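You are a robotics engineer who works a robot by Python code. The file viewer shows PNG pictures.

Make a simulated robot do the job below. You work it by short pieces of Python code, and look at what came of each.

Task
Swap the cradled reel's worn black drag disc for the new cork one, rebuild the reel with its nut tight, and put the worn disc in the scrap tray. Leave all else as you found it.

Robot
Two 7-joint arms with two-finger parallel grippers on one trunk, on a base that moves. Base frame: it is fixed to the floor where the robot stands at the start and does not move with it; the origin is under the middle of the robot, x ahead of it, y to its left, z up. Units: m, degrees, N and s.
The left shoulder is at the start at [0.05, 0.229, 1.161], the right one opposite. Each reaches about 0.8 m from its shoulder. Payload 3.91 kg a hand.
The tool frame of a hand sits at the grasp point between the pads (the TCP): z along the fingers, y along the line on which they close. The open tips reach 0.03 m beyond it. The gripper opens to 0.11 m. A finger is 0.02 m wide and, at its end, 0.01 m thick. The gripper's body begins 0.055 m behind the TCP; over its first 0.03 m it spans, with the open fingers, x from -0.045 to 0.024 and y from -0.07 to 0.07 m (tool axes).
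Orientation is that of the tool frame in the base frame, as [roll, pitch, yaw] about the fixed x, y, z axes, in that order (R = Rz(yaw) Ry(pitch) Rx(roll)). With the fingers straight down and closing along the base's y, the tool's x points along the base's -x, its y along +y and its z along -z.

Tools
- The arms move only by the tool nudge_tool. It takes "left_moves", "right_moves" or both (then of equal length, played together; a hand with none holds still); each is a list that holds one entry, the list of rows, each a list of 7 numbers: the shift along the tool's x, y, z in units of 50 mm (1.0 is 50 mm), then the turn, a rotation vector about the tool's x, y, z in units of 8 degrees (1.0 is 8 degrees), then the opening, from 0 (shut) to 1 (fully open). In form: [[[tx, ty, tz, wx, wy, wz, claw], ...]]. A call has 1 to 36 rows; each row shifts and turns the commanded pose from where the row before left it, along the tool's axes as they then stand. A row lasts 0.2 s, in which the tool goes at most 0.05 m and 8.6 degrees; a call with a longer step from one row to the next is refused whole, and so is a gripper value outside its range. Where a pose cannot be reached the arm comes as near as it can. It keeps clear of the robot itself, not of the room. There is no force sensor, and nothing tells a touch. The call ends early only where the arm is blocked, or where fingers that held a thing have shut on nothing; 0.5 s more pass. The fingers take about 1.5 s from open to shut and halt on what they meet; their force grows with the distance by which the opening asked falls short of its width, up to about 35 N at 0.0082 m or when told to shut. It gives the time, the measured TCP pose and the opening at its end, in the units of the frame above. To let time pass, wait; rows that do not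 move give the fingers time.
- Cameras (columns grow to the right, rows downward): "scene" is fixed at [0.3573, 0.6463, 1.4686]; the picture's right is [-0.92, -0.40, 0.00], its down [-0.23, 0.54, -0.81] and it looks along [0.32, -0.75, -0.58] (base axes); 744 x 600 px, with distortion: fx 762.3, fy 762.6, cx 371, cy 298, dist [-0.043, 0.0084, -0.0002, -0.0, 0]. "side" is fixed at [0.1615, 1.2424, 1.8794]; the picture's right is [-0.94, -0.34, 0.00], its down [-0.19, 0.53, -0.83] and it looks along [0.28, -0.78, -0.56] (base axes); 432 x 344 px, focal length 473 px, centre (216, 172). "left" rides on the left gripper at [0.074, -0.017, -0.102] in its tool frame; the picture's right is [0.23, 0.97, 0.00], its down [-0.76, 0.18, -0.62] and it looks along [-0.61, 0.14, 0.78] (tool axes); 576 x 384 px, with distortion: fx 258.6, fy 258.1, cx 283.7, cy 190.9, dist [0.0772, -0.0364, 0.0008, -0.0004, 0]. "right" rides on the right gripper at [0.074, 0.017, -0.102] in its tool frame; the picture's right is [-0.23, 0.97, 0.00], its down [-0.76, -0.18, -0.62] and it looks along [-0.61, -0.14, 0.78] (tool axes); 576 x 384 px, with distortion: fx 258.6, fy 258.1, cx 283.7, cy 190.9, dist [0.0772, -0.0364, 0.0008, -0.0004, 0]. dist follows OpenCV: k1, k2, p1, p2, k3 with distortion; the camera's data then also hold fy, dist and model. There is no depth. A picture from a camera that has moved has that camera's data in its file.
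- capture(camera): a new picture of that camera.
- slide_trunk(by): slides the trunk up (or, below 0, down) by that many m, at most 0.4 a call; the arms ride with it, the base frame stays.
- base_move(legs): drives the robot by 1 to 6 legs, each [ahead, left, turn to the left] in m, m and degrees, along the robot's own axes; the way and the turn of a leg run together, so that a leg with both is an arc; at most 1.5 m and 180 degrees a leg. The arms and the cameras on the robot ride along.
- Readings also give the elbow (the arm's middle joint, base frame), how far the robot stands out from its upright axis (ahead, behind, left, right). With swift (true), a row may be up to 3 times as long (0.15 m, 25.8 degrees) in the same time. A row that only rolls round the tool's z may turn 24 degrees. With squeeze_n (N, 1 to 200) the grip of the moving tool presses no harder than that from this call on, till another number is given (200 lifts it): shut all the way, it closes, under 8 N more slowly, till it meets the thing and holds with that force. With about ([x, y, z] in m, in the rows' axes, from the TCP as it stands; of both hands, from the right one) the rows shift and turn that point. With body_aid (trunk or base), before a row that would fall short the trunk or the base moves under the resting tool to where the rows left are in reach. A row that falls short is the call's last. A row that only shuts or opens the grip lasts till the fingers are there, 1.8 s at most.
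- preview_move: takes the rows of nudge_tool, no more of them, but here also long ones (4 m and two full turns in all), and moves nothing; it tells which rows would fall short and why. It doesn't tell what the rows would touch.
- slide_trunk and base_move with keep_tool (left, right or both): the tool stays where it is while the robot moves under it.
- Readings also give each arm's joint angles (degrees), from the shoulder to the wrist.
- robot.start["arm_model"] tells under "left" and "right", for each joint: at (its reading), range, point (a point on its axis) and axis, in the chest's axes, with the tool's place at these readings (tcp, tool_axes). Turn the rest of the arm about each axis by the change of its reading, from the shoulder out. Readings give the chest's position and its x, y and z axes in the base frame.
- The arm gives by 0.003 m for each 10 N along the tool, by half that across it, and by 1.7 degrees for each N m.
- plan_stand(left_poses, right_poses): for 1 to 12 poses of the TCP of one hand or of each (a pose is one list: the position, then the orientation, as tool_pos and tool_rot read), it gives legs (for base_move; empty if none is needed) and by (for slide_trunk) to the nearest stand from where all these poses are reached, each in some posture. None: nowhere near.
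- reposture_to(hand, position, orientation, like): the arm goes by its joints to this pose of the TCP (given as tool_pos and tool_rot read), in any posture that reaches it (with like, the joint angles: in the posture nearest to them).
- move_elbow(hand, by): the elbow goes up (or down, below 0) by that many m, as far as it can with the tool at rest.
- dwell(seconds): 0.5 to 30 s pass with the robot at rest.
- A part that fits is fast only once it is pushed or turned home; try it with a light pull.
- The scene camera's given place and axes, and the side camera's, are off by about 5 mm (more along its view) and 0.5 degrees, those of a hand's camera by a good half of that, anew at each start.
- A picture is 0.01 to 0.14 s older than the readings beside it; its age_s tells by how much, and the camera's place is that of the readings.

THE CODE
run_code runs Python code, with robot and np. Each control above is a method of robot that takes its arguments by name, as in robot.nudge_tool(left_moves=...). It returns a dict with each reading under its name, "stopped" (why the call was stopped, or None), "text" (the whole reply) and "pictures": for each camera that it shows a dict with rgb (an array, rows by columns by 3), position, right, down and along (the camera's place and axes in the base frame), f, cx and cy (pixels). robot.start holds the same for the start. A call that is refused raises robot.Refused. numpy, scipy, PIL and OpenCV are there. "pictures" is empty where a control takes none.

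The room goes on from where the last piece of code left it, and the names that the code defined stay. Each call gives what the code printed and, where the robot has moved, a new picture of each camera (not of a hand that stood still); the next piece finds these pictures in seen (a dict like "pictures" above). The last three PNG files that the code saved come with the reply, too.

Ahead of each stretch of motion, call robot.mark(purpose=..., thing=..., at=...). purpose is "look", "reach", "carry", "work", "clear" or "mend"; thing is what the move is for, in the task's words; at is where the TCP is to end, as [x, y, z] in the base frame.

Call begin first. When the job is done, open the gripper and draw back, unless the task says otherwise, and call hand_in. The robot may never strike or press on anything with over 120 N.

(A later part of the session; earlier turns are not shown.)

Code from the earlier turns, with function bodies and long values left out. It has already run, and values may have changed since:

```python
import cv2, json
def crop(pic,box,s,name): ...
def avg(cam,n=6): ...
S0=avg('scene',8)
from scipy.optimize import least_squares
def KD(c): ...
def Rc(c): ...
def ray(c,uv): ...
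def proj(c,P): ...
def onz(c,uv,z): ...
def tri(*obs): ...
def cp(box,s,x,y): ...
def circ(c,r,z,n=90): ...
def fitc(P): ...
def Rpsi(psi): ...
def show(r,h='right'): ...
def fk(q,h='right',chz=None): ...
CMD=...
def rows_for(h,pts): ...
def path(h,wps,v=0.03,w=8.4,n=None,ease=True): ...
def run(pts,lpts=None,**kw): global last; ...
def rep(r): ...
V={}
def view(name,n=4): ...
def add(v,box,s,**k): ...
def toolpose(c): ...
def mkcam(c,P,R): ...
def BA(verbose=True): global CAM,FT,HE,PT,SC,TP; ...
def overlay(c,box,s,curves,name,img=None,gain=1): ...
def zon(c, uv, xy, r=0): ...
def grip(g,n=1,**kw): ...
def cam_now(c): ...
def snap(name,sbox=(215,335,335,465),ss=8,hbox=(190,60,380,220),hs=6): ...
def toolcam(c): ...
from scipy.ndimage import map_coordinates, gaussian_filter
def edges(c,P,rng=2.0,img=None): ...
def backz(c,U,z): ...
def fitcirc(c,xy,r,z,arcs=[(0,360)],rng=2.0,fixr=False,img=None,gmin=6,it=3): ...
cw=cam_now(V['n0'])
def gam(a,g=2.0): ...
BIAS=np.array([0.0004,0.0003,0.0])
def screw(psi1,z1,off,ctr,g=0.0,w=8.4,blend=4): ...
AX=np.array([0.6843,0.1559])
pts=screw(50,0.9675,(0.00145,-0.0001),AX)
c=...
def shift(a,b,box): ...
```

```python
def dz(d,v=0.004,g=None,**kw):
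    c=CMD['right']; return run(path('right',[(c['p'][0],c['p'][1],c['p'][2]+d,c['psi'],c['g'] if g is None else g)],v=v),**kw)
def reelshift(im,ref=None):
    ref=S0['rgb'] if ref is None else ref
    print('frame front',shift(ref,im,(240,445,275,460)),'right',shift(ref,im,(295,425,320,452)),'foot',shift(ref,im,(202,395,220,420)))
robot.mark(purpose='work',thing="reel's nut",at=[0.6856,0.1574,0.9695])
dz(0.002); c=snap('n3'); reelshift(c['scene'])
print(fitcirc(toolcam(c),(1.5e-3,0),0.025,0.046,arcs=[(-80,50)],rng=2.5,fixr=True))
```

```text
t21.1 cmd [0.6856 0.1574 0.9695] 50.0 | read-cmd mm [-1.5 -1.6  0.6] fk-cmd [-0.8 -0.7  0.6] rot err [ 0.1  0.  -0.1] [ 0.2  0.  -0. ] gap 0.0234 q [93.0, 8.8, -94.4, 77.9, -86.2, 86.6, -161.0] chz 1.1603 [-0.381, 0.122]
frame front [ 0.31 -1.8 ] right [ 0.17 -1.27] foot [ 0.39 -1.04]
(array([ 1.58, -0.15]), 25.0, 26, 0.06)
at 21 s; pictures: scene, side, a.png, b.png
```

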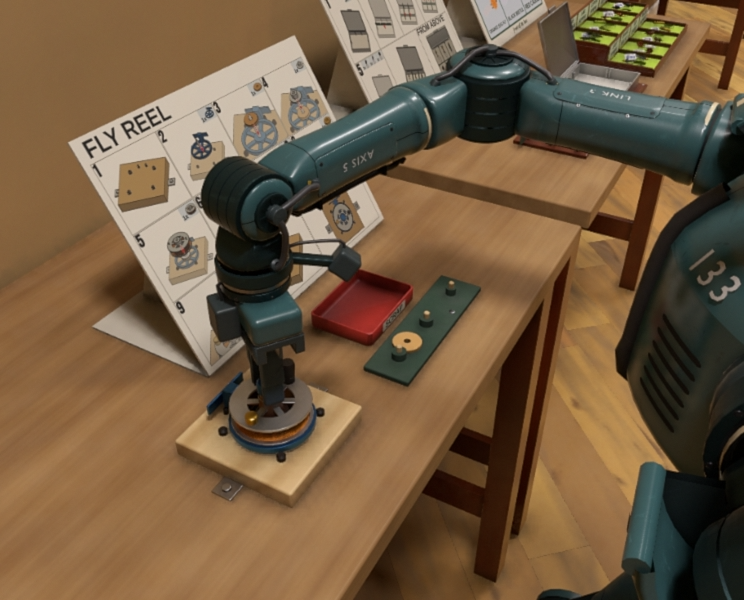

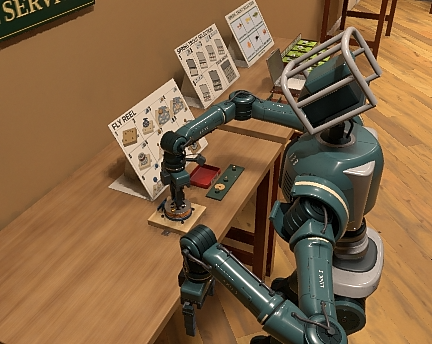

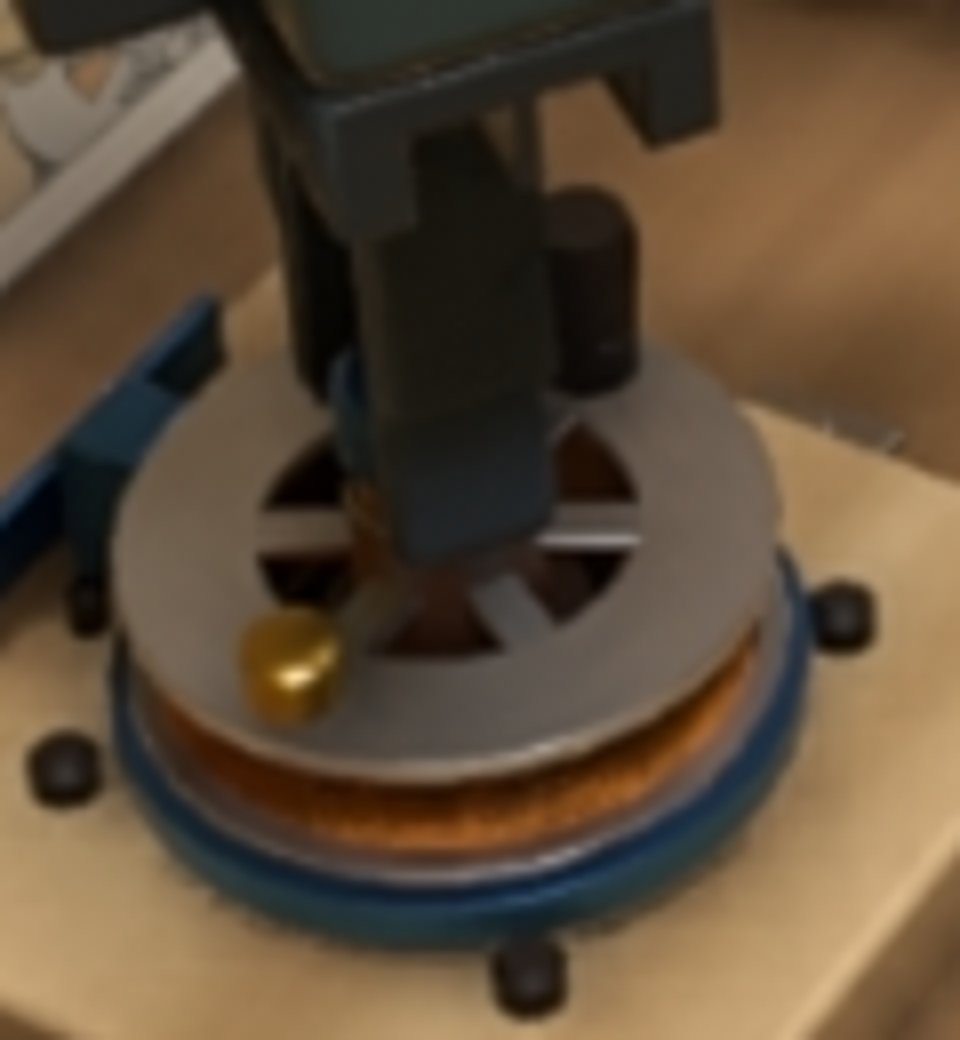

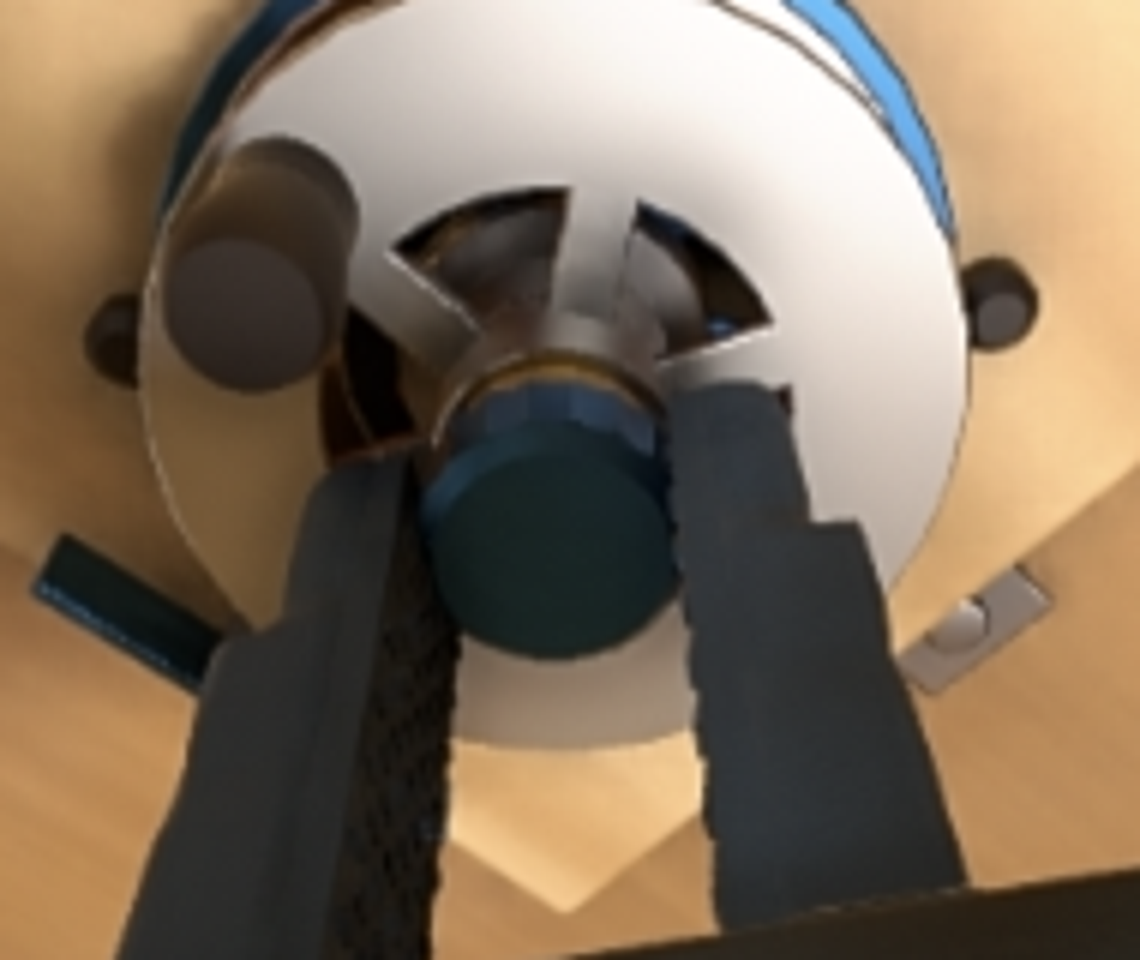

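```python
def regrip(zrel,psi1,zgrip,ctr,zup=0.9805,gopen=0.036):
    c=CMD['right']; p=c['p'].copy(); s=c['psi']; pts=[]
    if abs(zrel-p[2])>1e-4: p[2]=zrel; pts+=[(p.copy(),s,0.0)]
    pts+=[(p.copy(),s,gopen)]
    xy=np.array(ctr[:2])+BIAS[:2]; sg=np.sign(psi1-s)
    pts+=[(np.r_[(xy+p[:2])/2,(p[2]+zup)/2+0.002],s,gopen),(np.r_[xy,zup],s+sg*4,gopen)]
    a,b=s+sg*4,psi1-sg*6; n=int(np.ceil(abs(b-a)/23.5))
    pts+=[(np.r_[xy,zup],a+(b-a)*i/n,gopen) for i in range(1,n+1)]
    pts+=[(np.r_[xy,(zup+zgrip)/2+0.002],psi1,gopen),(np.r_[xy,zgrip],psi1,gopen)]
    pts+=[(np.r_[xy,zgrip],psi1,0.0)]*2
    return pts
BIAS=np.array([0.0005,0.0005,0.0])
robot.mark(purpose='work',thing="reel's nut",at=[0.6848,0.1564,0.9668])
run(regrip(0.9670,-265,0.9668,AX)); c=snap('n4'); reelshift(c['scene'])
def nutfit(c,g=(0,0),z=0.019): return fitcirc(toolcam(c),g,0.011,z,arcs=[(-60,60),(160,200)],rng=3)
print(nutfit(c),fitcirc(toolcam(c),(0,0),0.025,0.046,arcs=[(-80,50)],rng=2.5,fixr=True),toolpose(c)[0])
```

```text
t26.0 cmd [0.6848 0.1564 0.9668] -265.0 | read-cmd mm [-1.6 -0.3  0.3] fk-cmd [-0.6 -0.1  0.8] rot err [ 0.  -0.  -0.3] [ 0.1 -0.  -0.2] gap 0.0234 q [103.7, 6.5, -110.1, 78.1, -72.3, 75.2, 152.2] chz 1.1621 [-0.381, 0.122]
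frame front [ 0.41 -0.39] right [ 0.68 -0.41] foot [ 0.78 -0.16]
(array([1.49, 0.11]), np.float64(10.97), 37, 0.05) (array([1.35, 0.4 ]), 25.0, 22, 0.06) [0.6838 0.1561 0.9676]
at 26 s; pictures: scene, right, side, a.png, b.png
```

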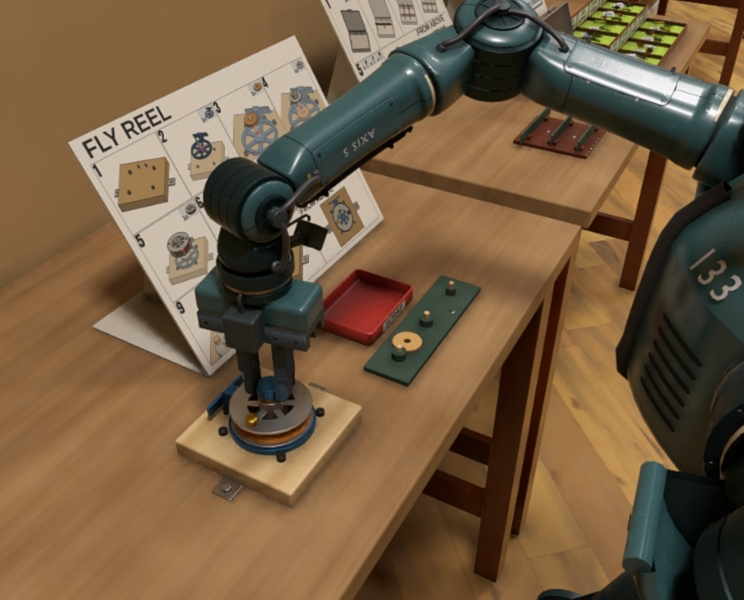

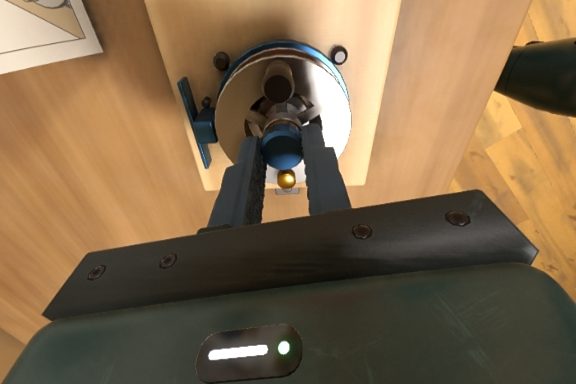

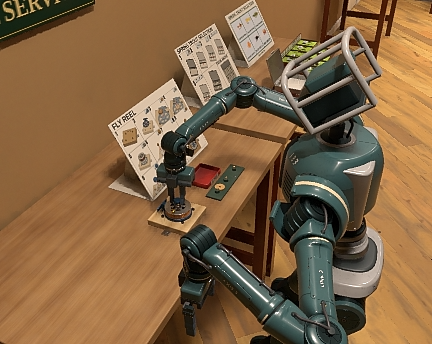

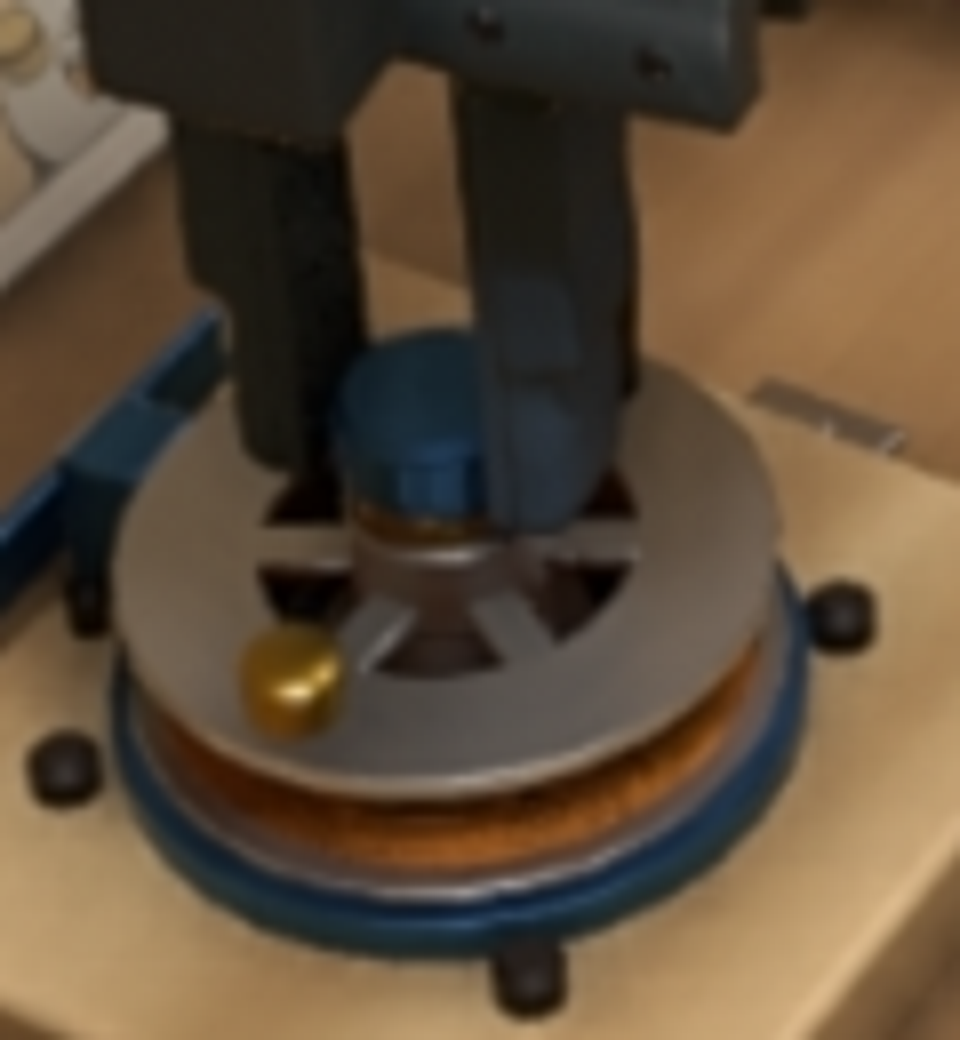

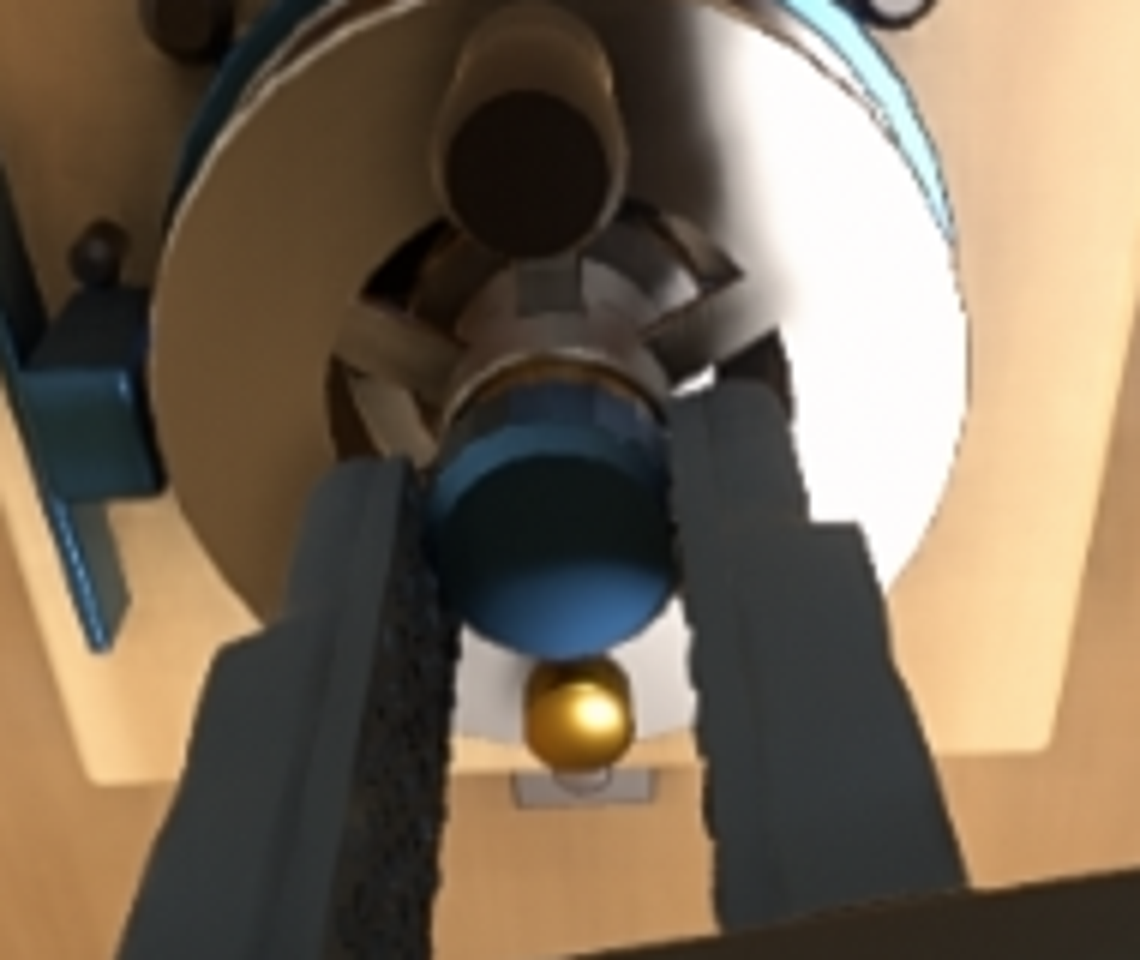

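```python
pts=screw(50,0.9697,(0.001,0.0),(0.6842,0.1558))
robot.mark(purpose='work',thing="reel's nut",at=[float(x) for x in pts[-1][0]])
pts=screw(50,0.9697,(0.001,0.0),(0.6842,0.1558),w=8.55)
pts=screw(42,0.9697,(0.001,0.0),(0.6842,0.1558),w=8.55); print(len(pts))
run(pts); c=snap('n5'); reelshift(c['scene'])
print(nutfit(c),fitcirc(toolcam(c),(0.002,0),0.025,0.046,arcs=[(-80,50)],rng=2.5,fixr=True),fitcirc(toolcam(c),(0.002,0),0.043,0.046,arcs=[(70,105),(168,195),(250,290)],rng=2.5),toolpose(c)[0])
```

```text
36
t33.6 cmd [0.6854 0.157  0.9697] 42.0 | read-cmd mm [-0.2 -1.   0.4] fk-cmd [-0.5 -0.8  3. ] rot err [-0.1  0.2  0.2] [-0.1  0.2  0.1] gap 0.0234 q [93.9, 8.6, -95.2, 77.6, -85.1, 86.5, -153.4] chz 1.1594 [-0.381, 0.122]
frame front [ 0.33 -0.98] right [ 0.34 -0.85] foot [ 0.46 -0.66]
(array([1.73, 0.15]), np.float64(10.89), 31, 0.05) (array([1.58, 0.59]), 25.0, 25, 0.1) (array([ 2.32, -0.05]), np.float64(42.14), 23, 0.13) [0.6852 0.1562 0.9708]
at 34 s; pictures: scene, right, side, a.png, b.png
```

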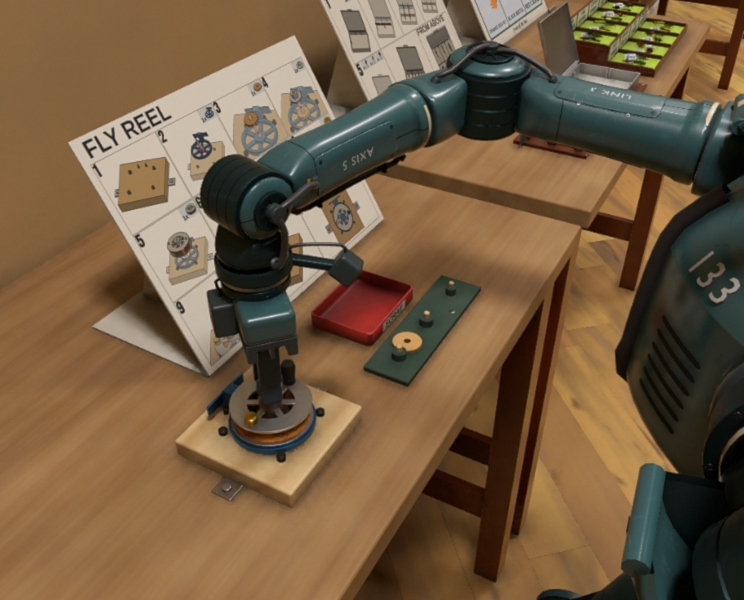

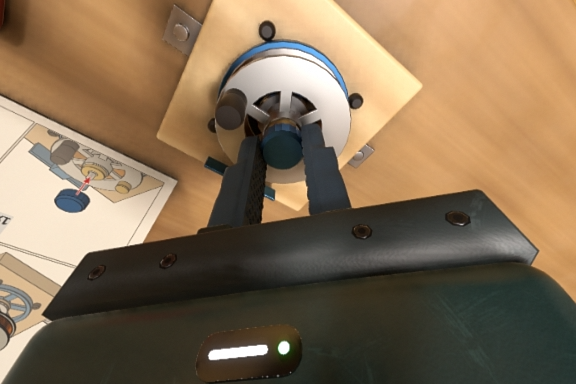

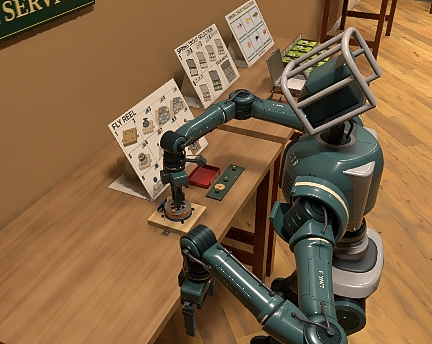

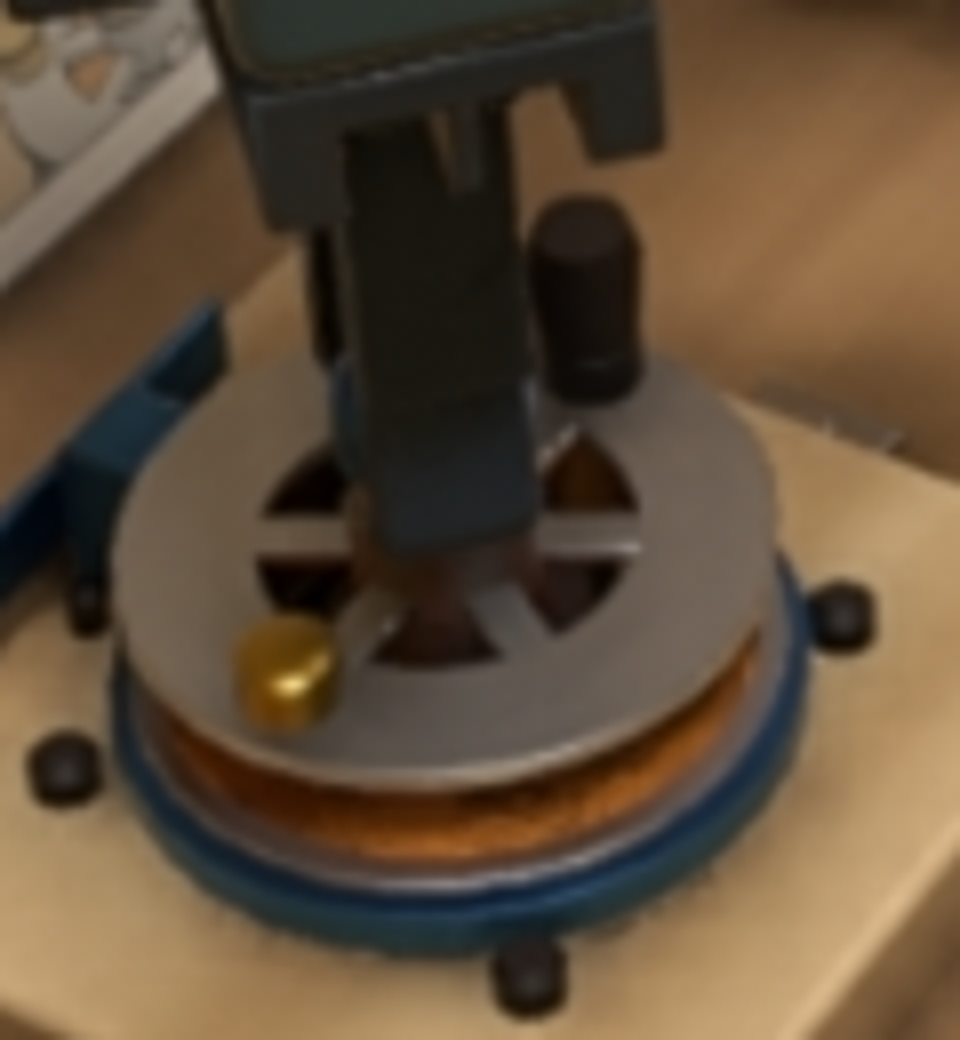

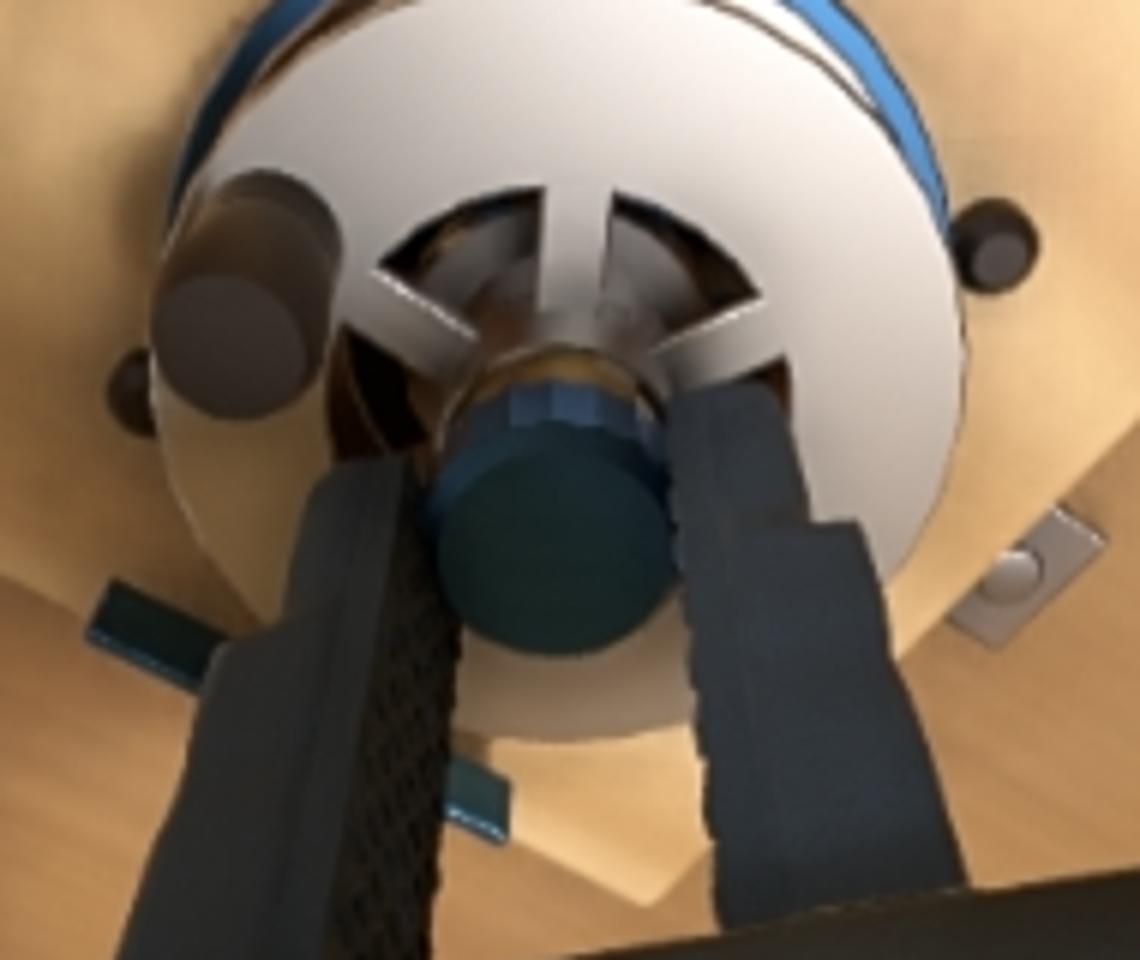

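```python
robot.mark(purpose='work',thing="reel's nut",at=[0.6854,0.157,0.972])
dz(0.0023); c=snap('n6'); reelshift(c['scene'])
print(nutfit(c),fitcirc(toolcam(c),(0.002,0),0.025,0.046,arcs=[(-80,50)],rng=2.5,fixr=True),fitcirc(toolcam(c),(0.002,0),0.043,0.046,arcs=[(70,105),(168,195),(250,290)],rng=2.5),toolpose(c)[0])
print('spool in hand view',shift(V['n5']['rgb'],c['rgb'],(255,85,320,115)),'bolt',shift(V['n5']['rgb'],c['rgb'],(350,140,378,170)))
```

```text
t34.3 cmd [0.6854 0.157  0.972 ] 42.0 | read-cmd mm [-1.7 -0.4 -1.4] fk-cmd [-1.4 -0.3  1.3] rot err [-0.1  0.   0. ] [-0.2  0.  -0.1] gap 0.0234 q [94.0, 8.6, -95.2, 77.9, -85.2, 86.5, -152.9] chz 1.1593 [-0.381, 0.122]
frame front [ 0.35 -1.09] right [ 0.24 -0.72] foot [ 0.43 -1.11]
(array([1.72, 0.15]), np.float64(10.89), 34, 0.01) (array([1.57, 0.53]), 25.0, 26, 0.13) (array([ 2.24, -0.11]), np.float64(42.16), 23, 0.1) [0.6839 0.1565 0.9711]
spool in hand view [-0.07  0.02] bolt [-0.16 -0.6 ]
at 34 s; pictures: scene, side, a.png, b.png
```

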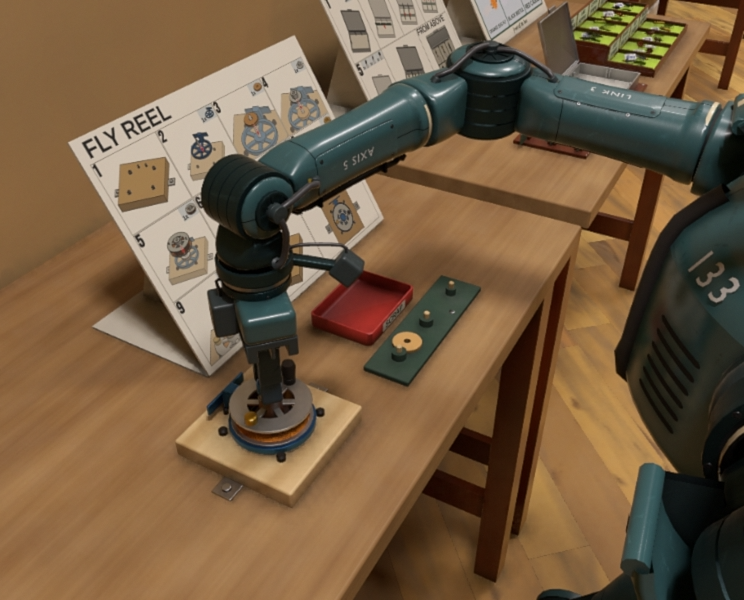

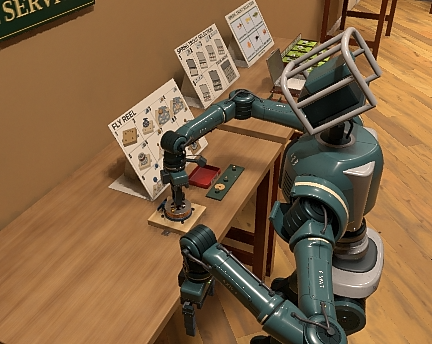

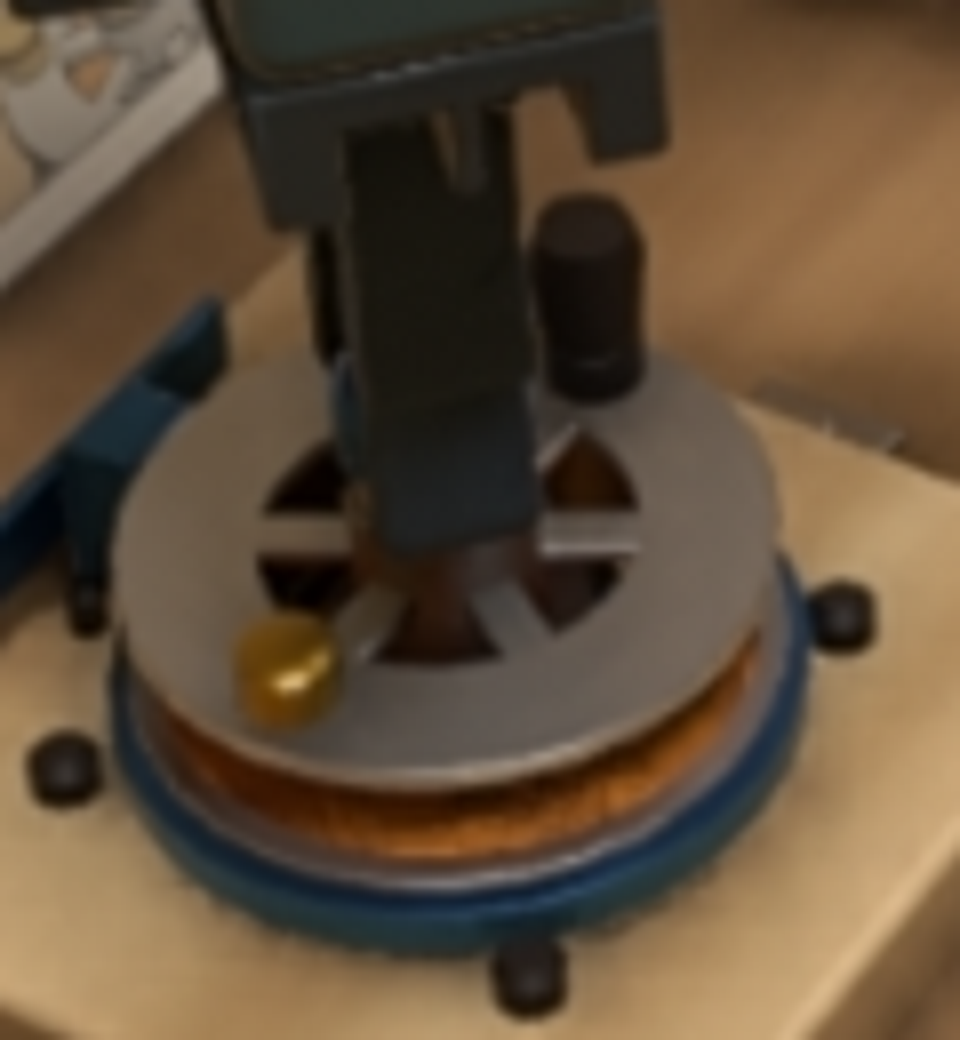

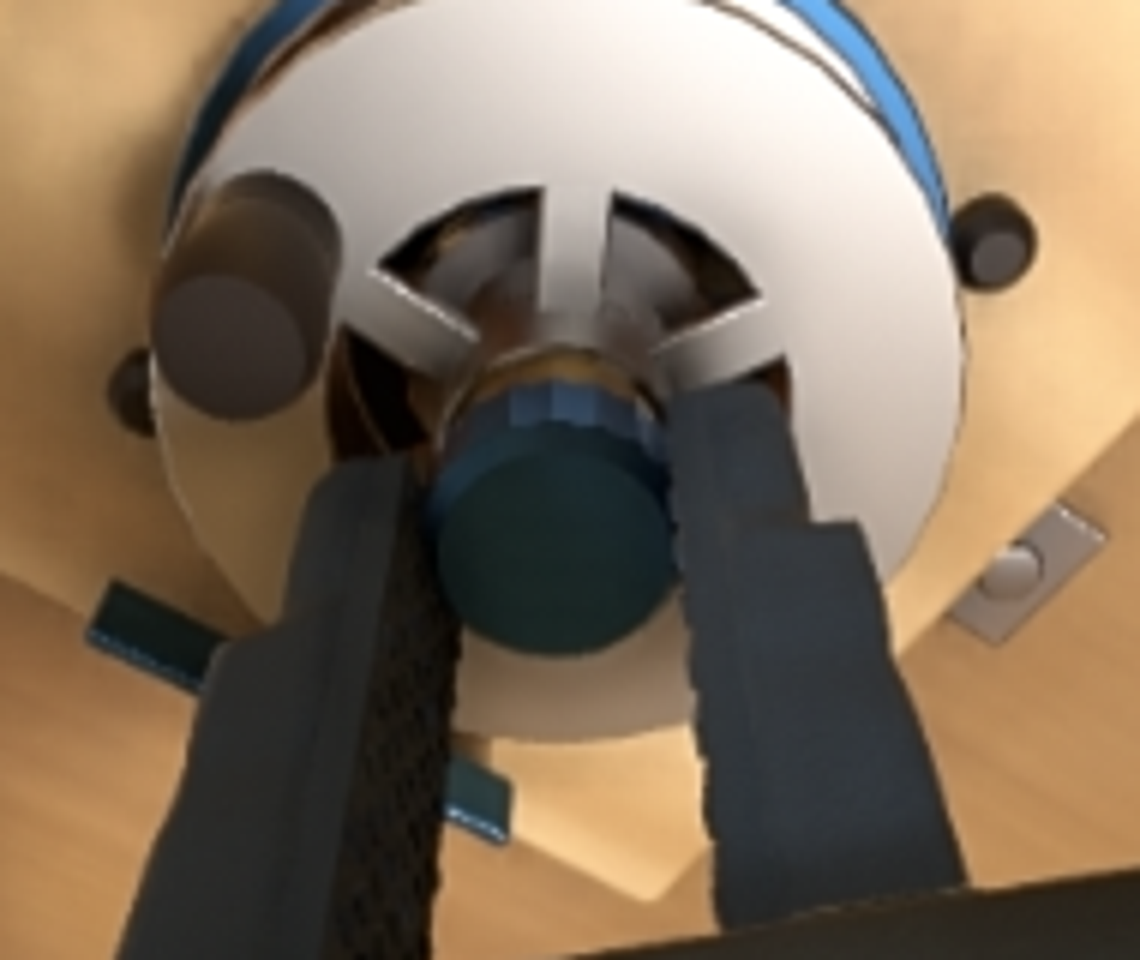

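```python
robot.mark(purpose='work',thing="reel's nut",at=[0.6848,0.1560,0.9680])
run(regrip(0.9690,-273,0.9680,(0.6842,0.1555))); c=snap('n7'); reelshift(c['scene'])
def st(c): print('nut',nutfit(c),'\nflange',fitcirc(toolcam(c),(0.002,0),0.0425,0.046,arcs=[(70,105),(150,165),(195,205),(250,290)],rng=2.5),'pose',toolpose(c)[0])
st(c)
```

```text
t39.5 cmd [0.6847 0.156  0.968 ] -273.0 | read-cmd mm [-1.6 -0.2  1.1] fk-cmd [-1.3 -1.1  1.8] rot err [0.3 0.1 0. ] [ 0.2  0.1 -0. ] gap 0.0234 q [105.2, 6.4, -111.8, 78.5, -70.3, 74.0, 159.5] chz 1.161 [-0.381, 0.122]
frame front [1.03 0.28] right [1.26 0.03] foot [0.91 0.41]
nut (array([0.44, 0.31]), np.float64(10.95), 36, 0.06) 
flange (array([0.76, 0.49]), np.float64(41.97), 23, 0.08) pose [0.6835 0.1553 0.9695]
at 40 s; pictures: scene, right, side, a.png, b.png
```

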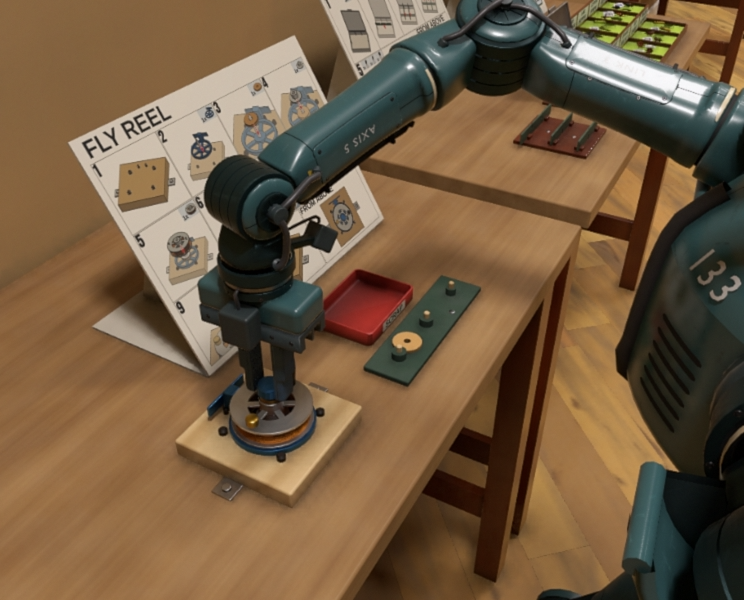

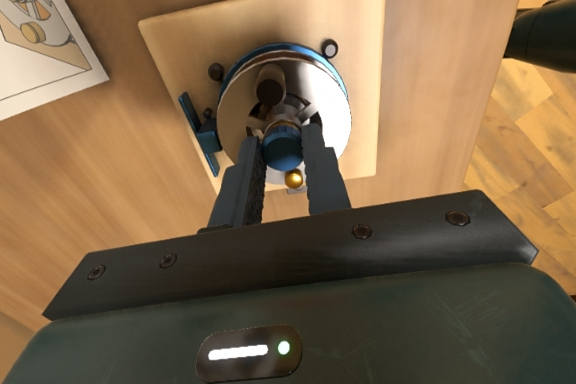

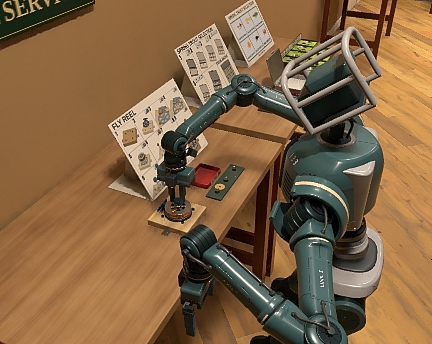

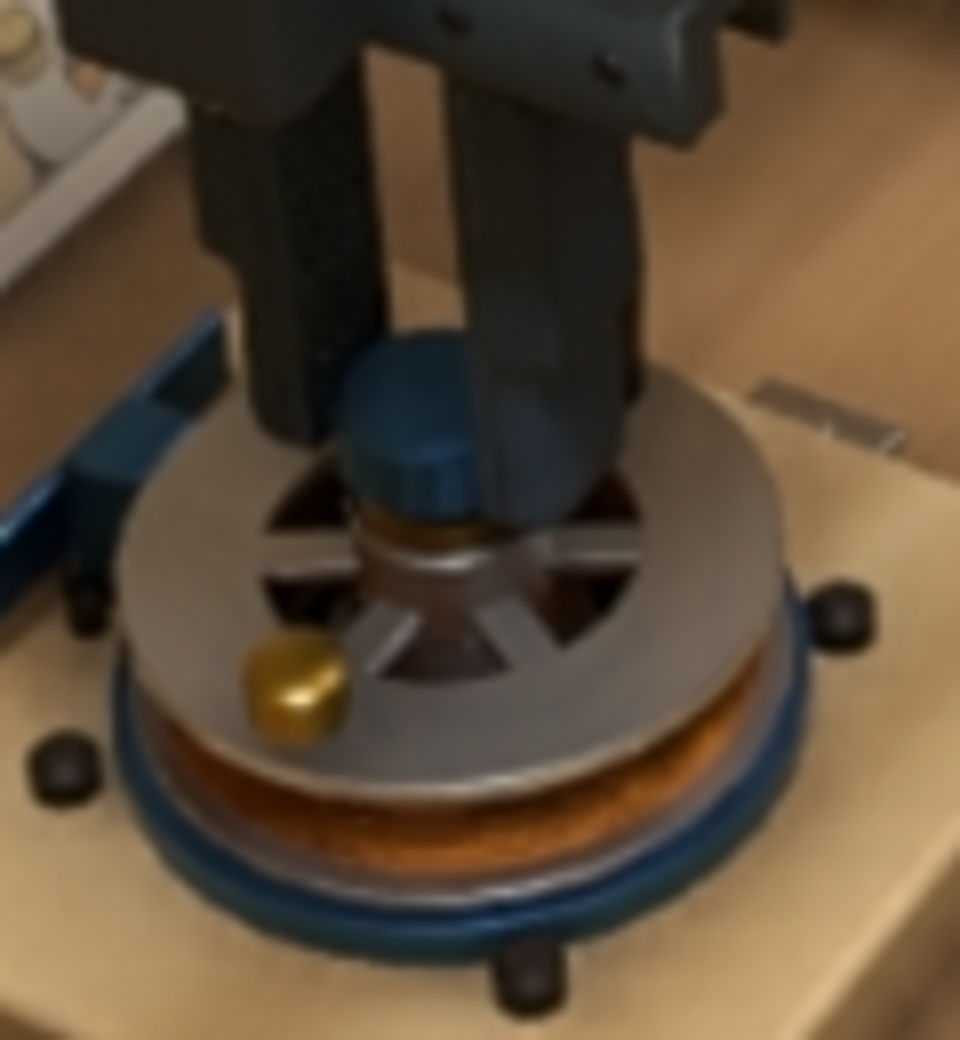

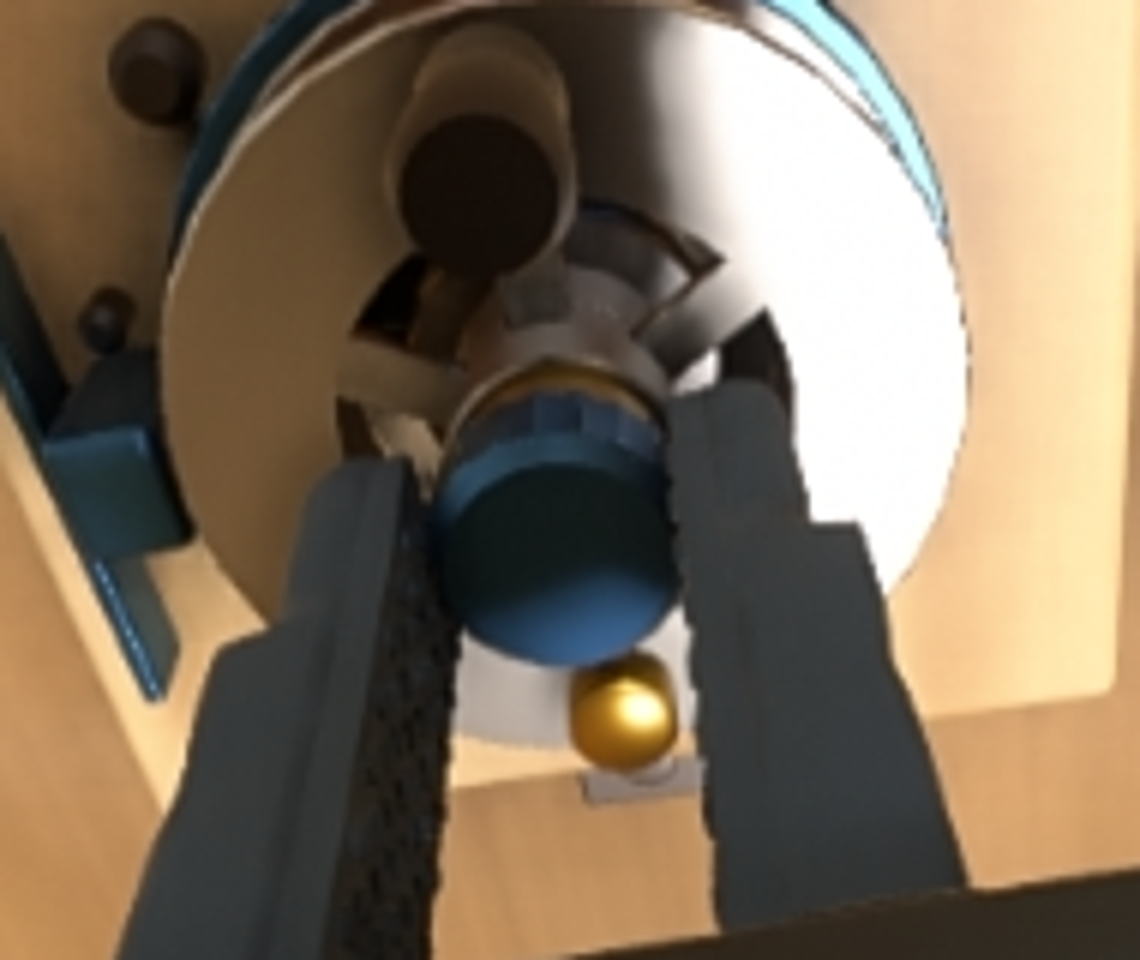

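```python
BIAS=np.array([0.0008,0.0005,0.0])
pts=screw(34,0.9708,(-0.0003,0.0),(0.6842,0.1558),w=8.55); print(len(pts))
robot.mark(purpose='work',thing="reel's nut",at=[float(x) for x in pts[-1][0]])
run(pts); c=view('n8'); st(c)
dz(0.003); c=snap('n9'); reelshift(c['scene']); st(c)
print('spool in hand view',shift(V['n8']['rgb'],c['rgb'],(255,85,320,115)),'bolt',shift(V['n8']['rgb'],c['rgb'],(352,128,380,158)))
```

```text
36
t47.2 cmd [0.6848 0.1561 0.9708] 34.0 | read-cmd mm [-1.3 -0.7  1.9] fk-cmd [-0.4 -0.4 -0.9] rot err [-0.1  0.2  0.1] [-0.1  0.1  0.2] gap 0.0234 q [93.9, 8.7, -95.7, 77.9, -85.1, 86.0, -145.3] chz 1.1627 [-0.381, 0.122]
nut (array([0.66, 0.23]), np.float64(10.82), 25, 0.03) 
flange (array([1.75, 0.25]), np.float64(41.73), 20, 0.07) pose [0.684  0.1554 0.9724]
t47.6 cmd [0.6848 0.1561 0.9738] 34.0 | read-cmd mm [ 0.1 -1.   1.6] fk-cmd [-0.5 -0.6 -0.6] rot err [-0.3  0.2  0.2] [-0.3  0.1  0.1] gap 0.0234 q [94.2, 8.7, -95.5, 77.9, -84.9, 86.4, -145.2] chz 1.1627 [-0.381, 0.122]
frame front [ 0.53 -0.66] right [-0.92 -1.28] foot [-0.22 -2.57]
nut (array([0.68, 0.21]), np.float64(10.83), 29, 0.06) 
flange (array([1.77, 0.39]), np.float64(41.61), 18, 0.12) pose [0.6844 0.1555 0.9754]
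spool in hand view [ 0. -0.] bolt [-0.79 -1.93]
at 48 s; pictures: scene, right, side, a.png, b.png
```

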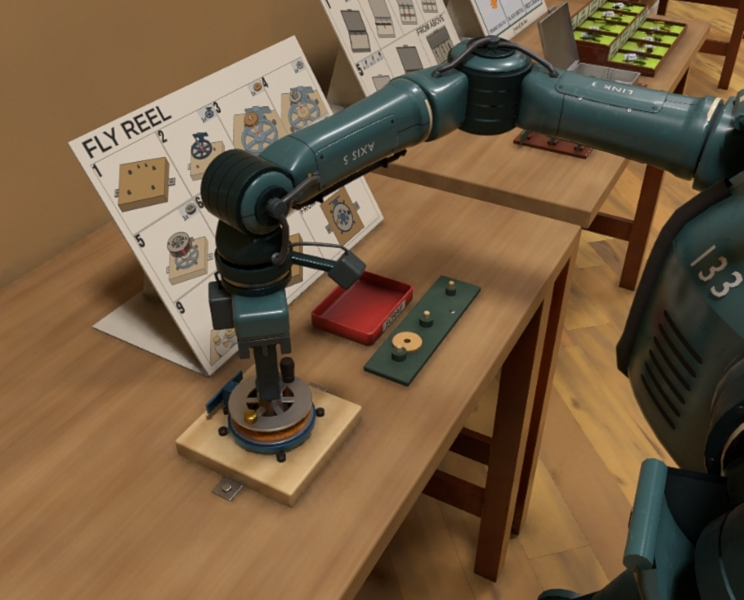

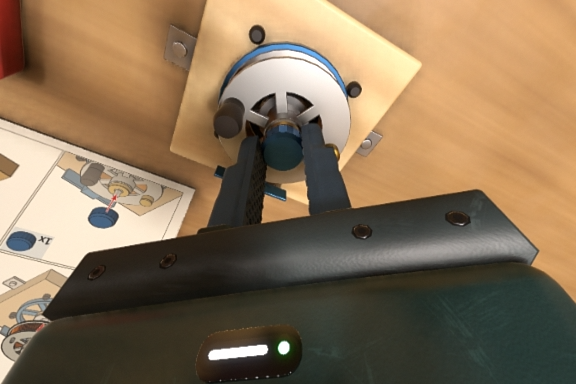

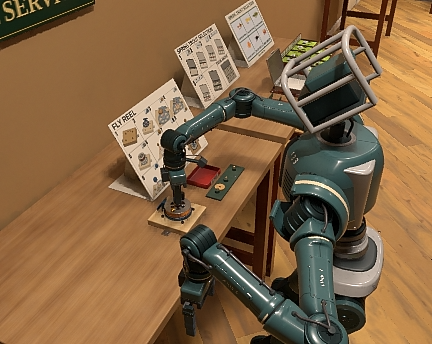

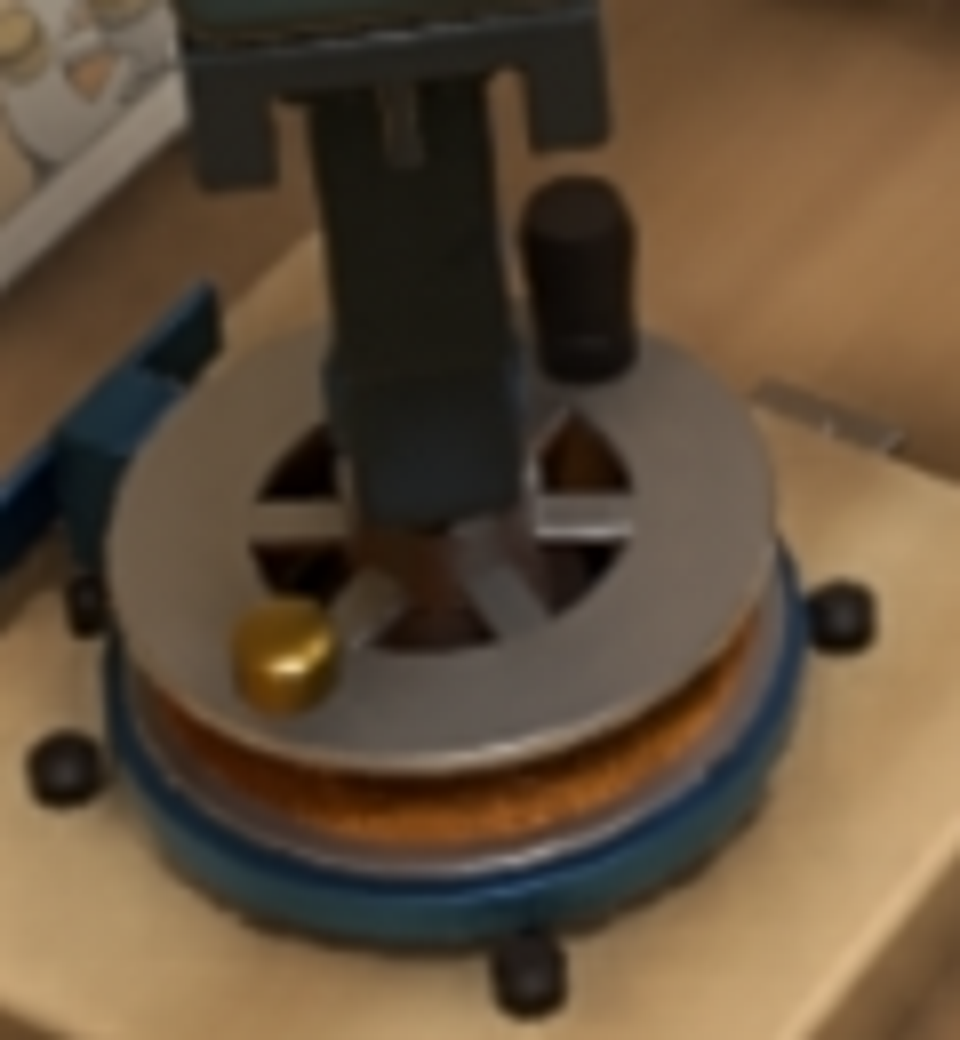

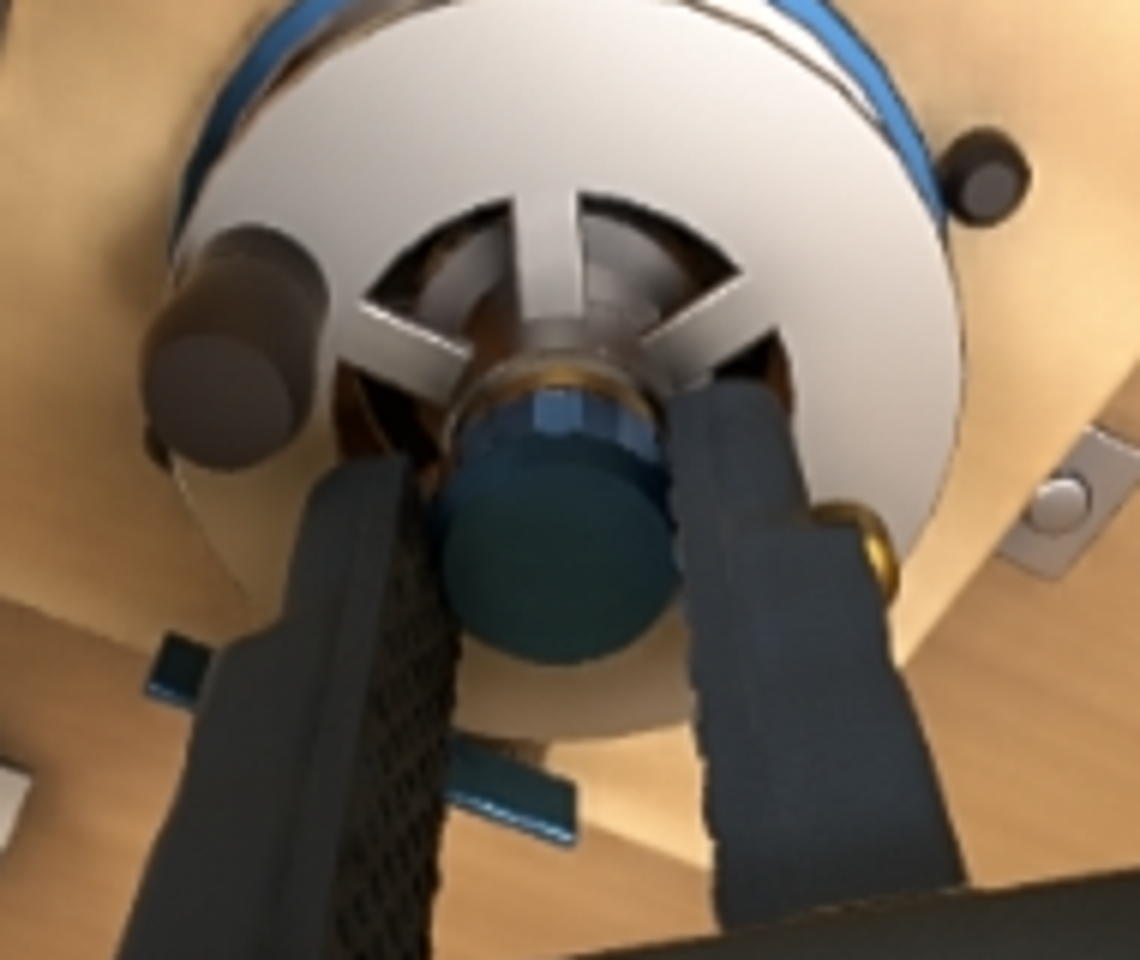

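```python
robot.mark(purpose='work',thing="reel's nut",at=[0.685,0.1563,0.9675])
run(regrip(0.9685,-276,0.9675,(0.6842,0.1558),zup=0.981)); c=snap('n10'); reelshift(c['scene']); st(c)
```

```text
t52.9 cmd [0.685  0.1563 0.9675] -276.0 | read-cmd mm [ 0.3 -1.2  1.6] fk-cmd [-0.3 -0.7  2. ] rot err [-0.  -0.1  0.1] [-0.1 -0.  -0. ] gap 0.0236 q [106.4, 5.5, -113.7, 78.0, -68.6, 72.9, 161.9] chz 1.1602 [-0.381, 0.122]
frame front [ 0.5  -0.15] right [ 0.4  -0.17] foot [0.35 0.25]
nut (array([0.69, 0.19]), np.float64(10.99), 35, 0.06) 
flange (array([1.51, 0.47]), np.float64(41.96), 23, 0.13) pose [0.6853 0.1554 0.9691]
at 53 s; pictures: scene, right, side, a.png, b.png
```

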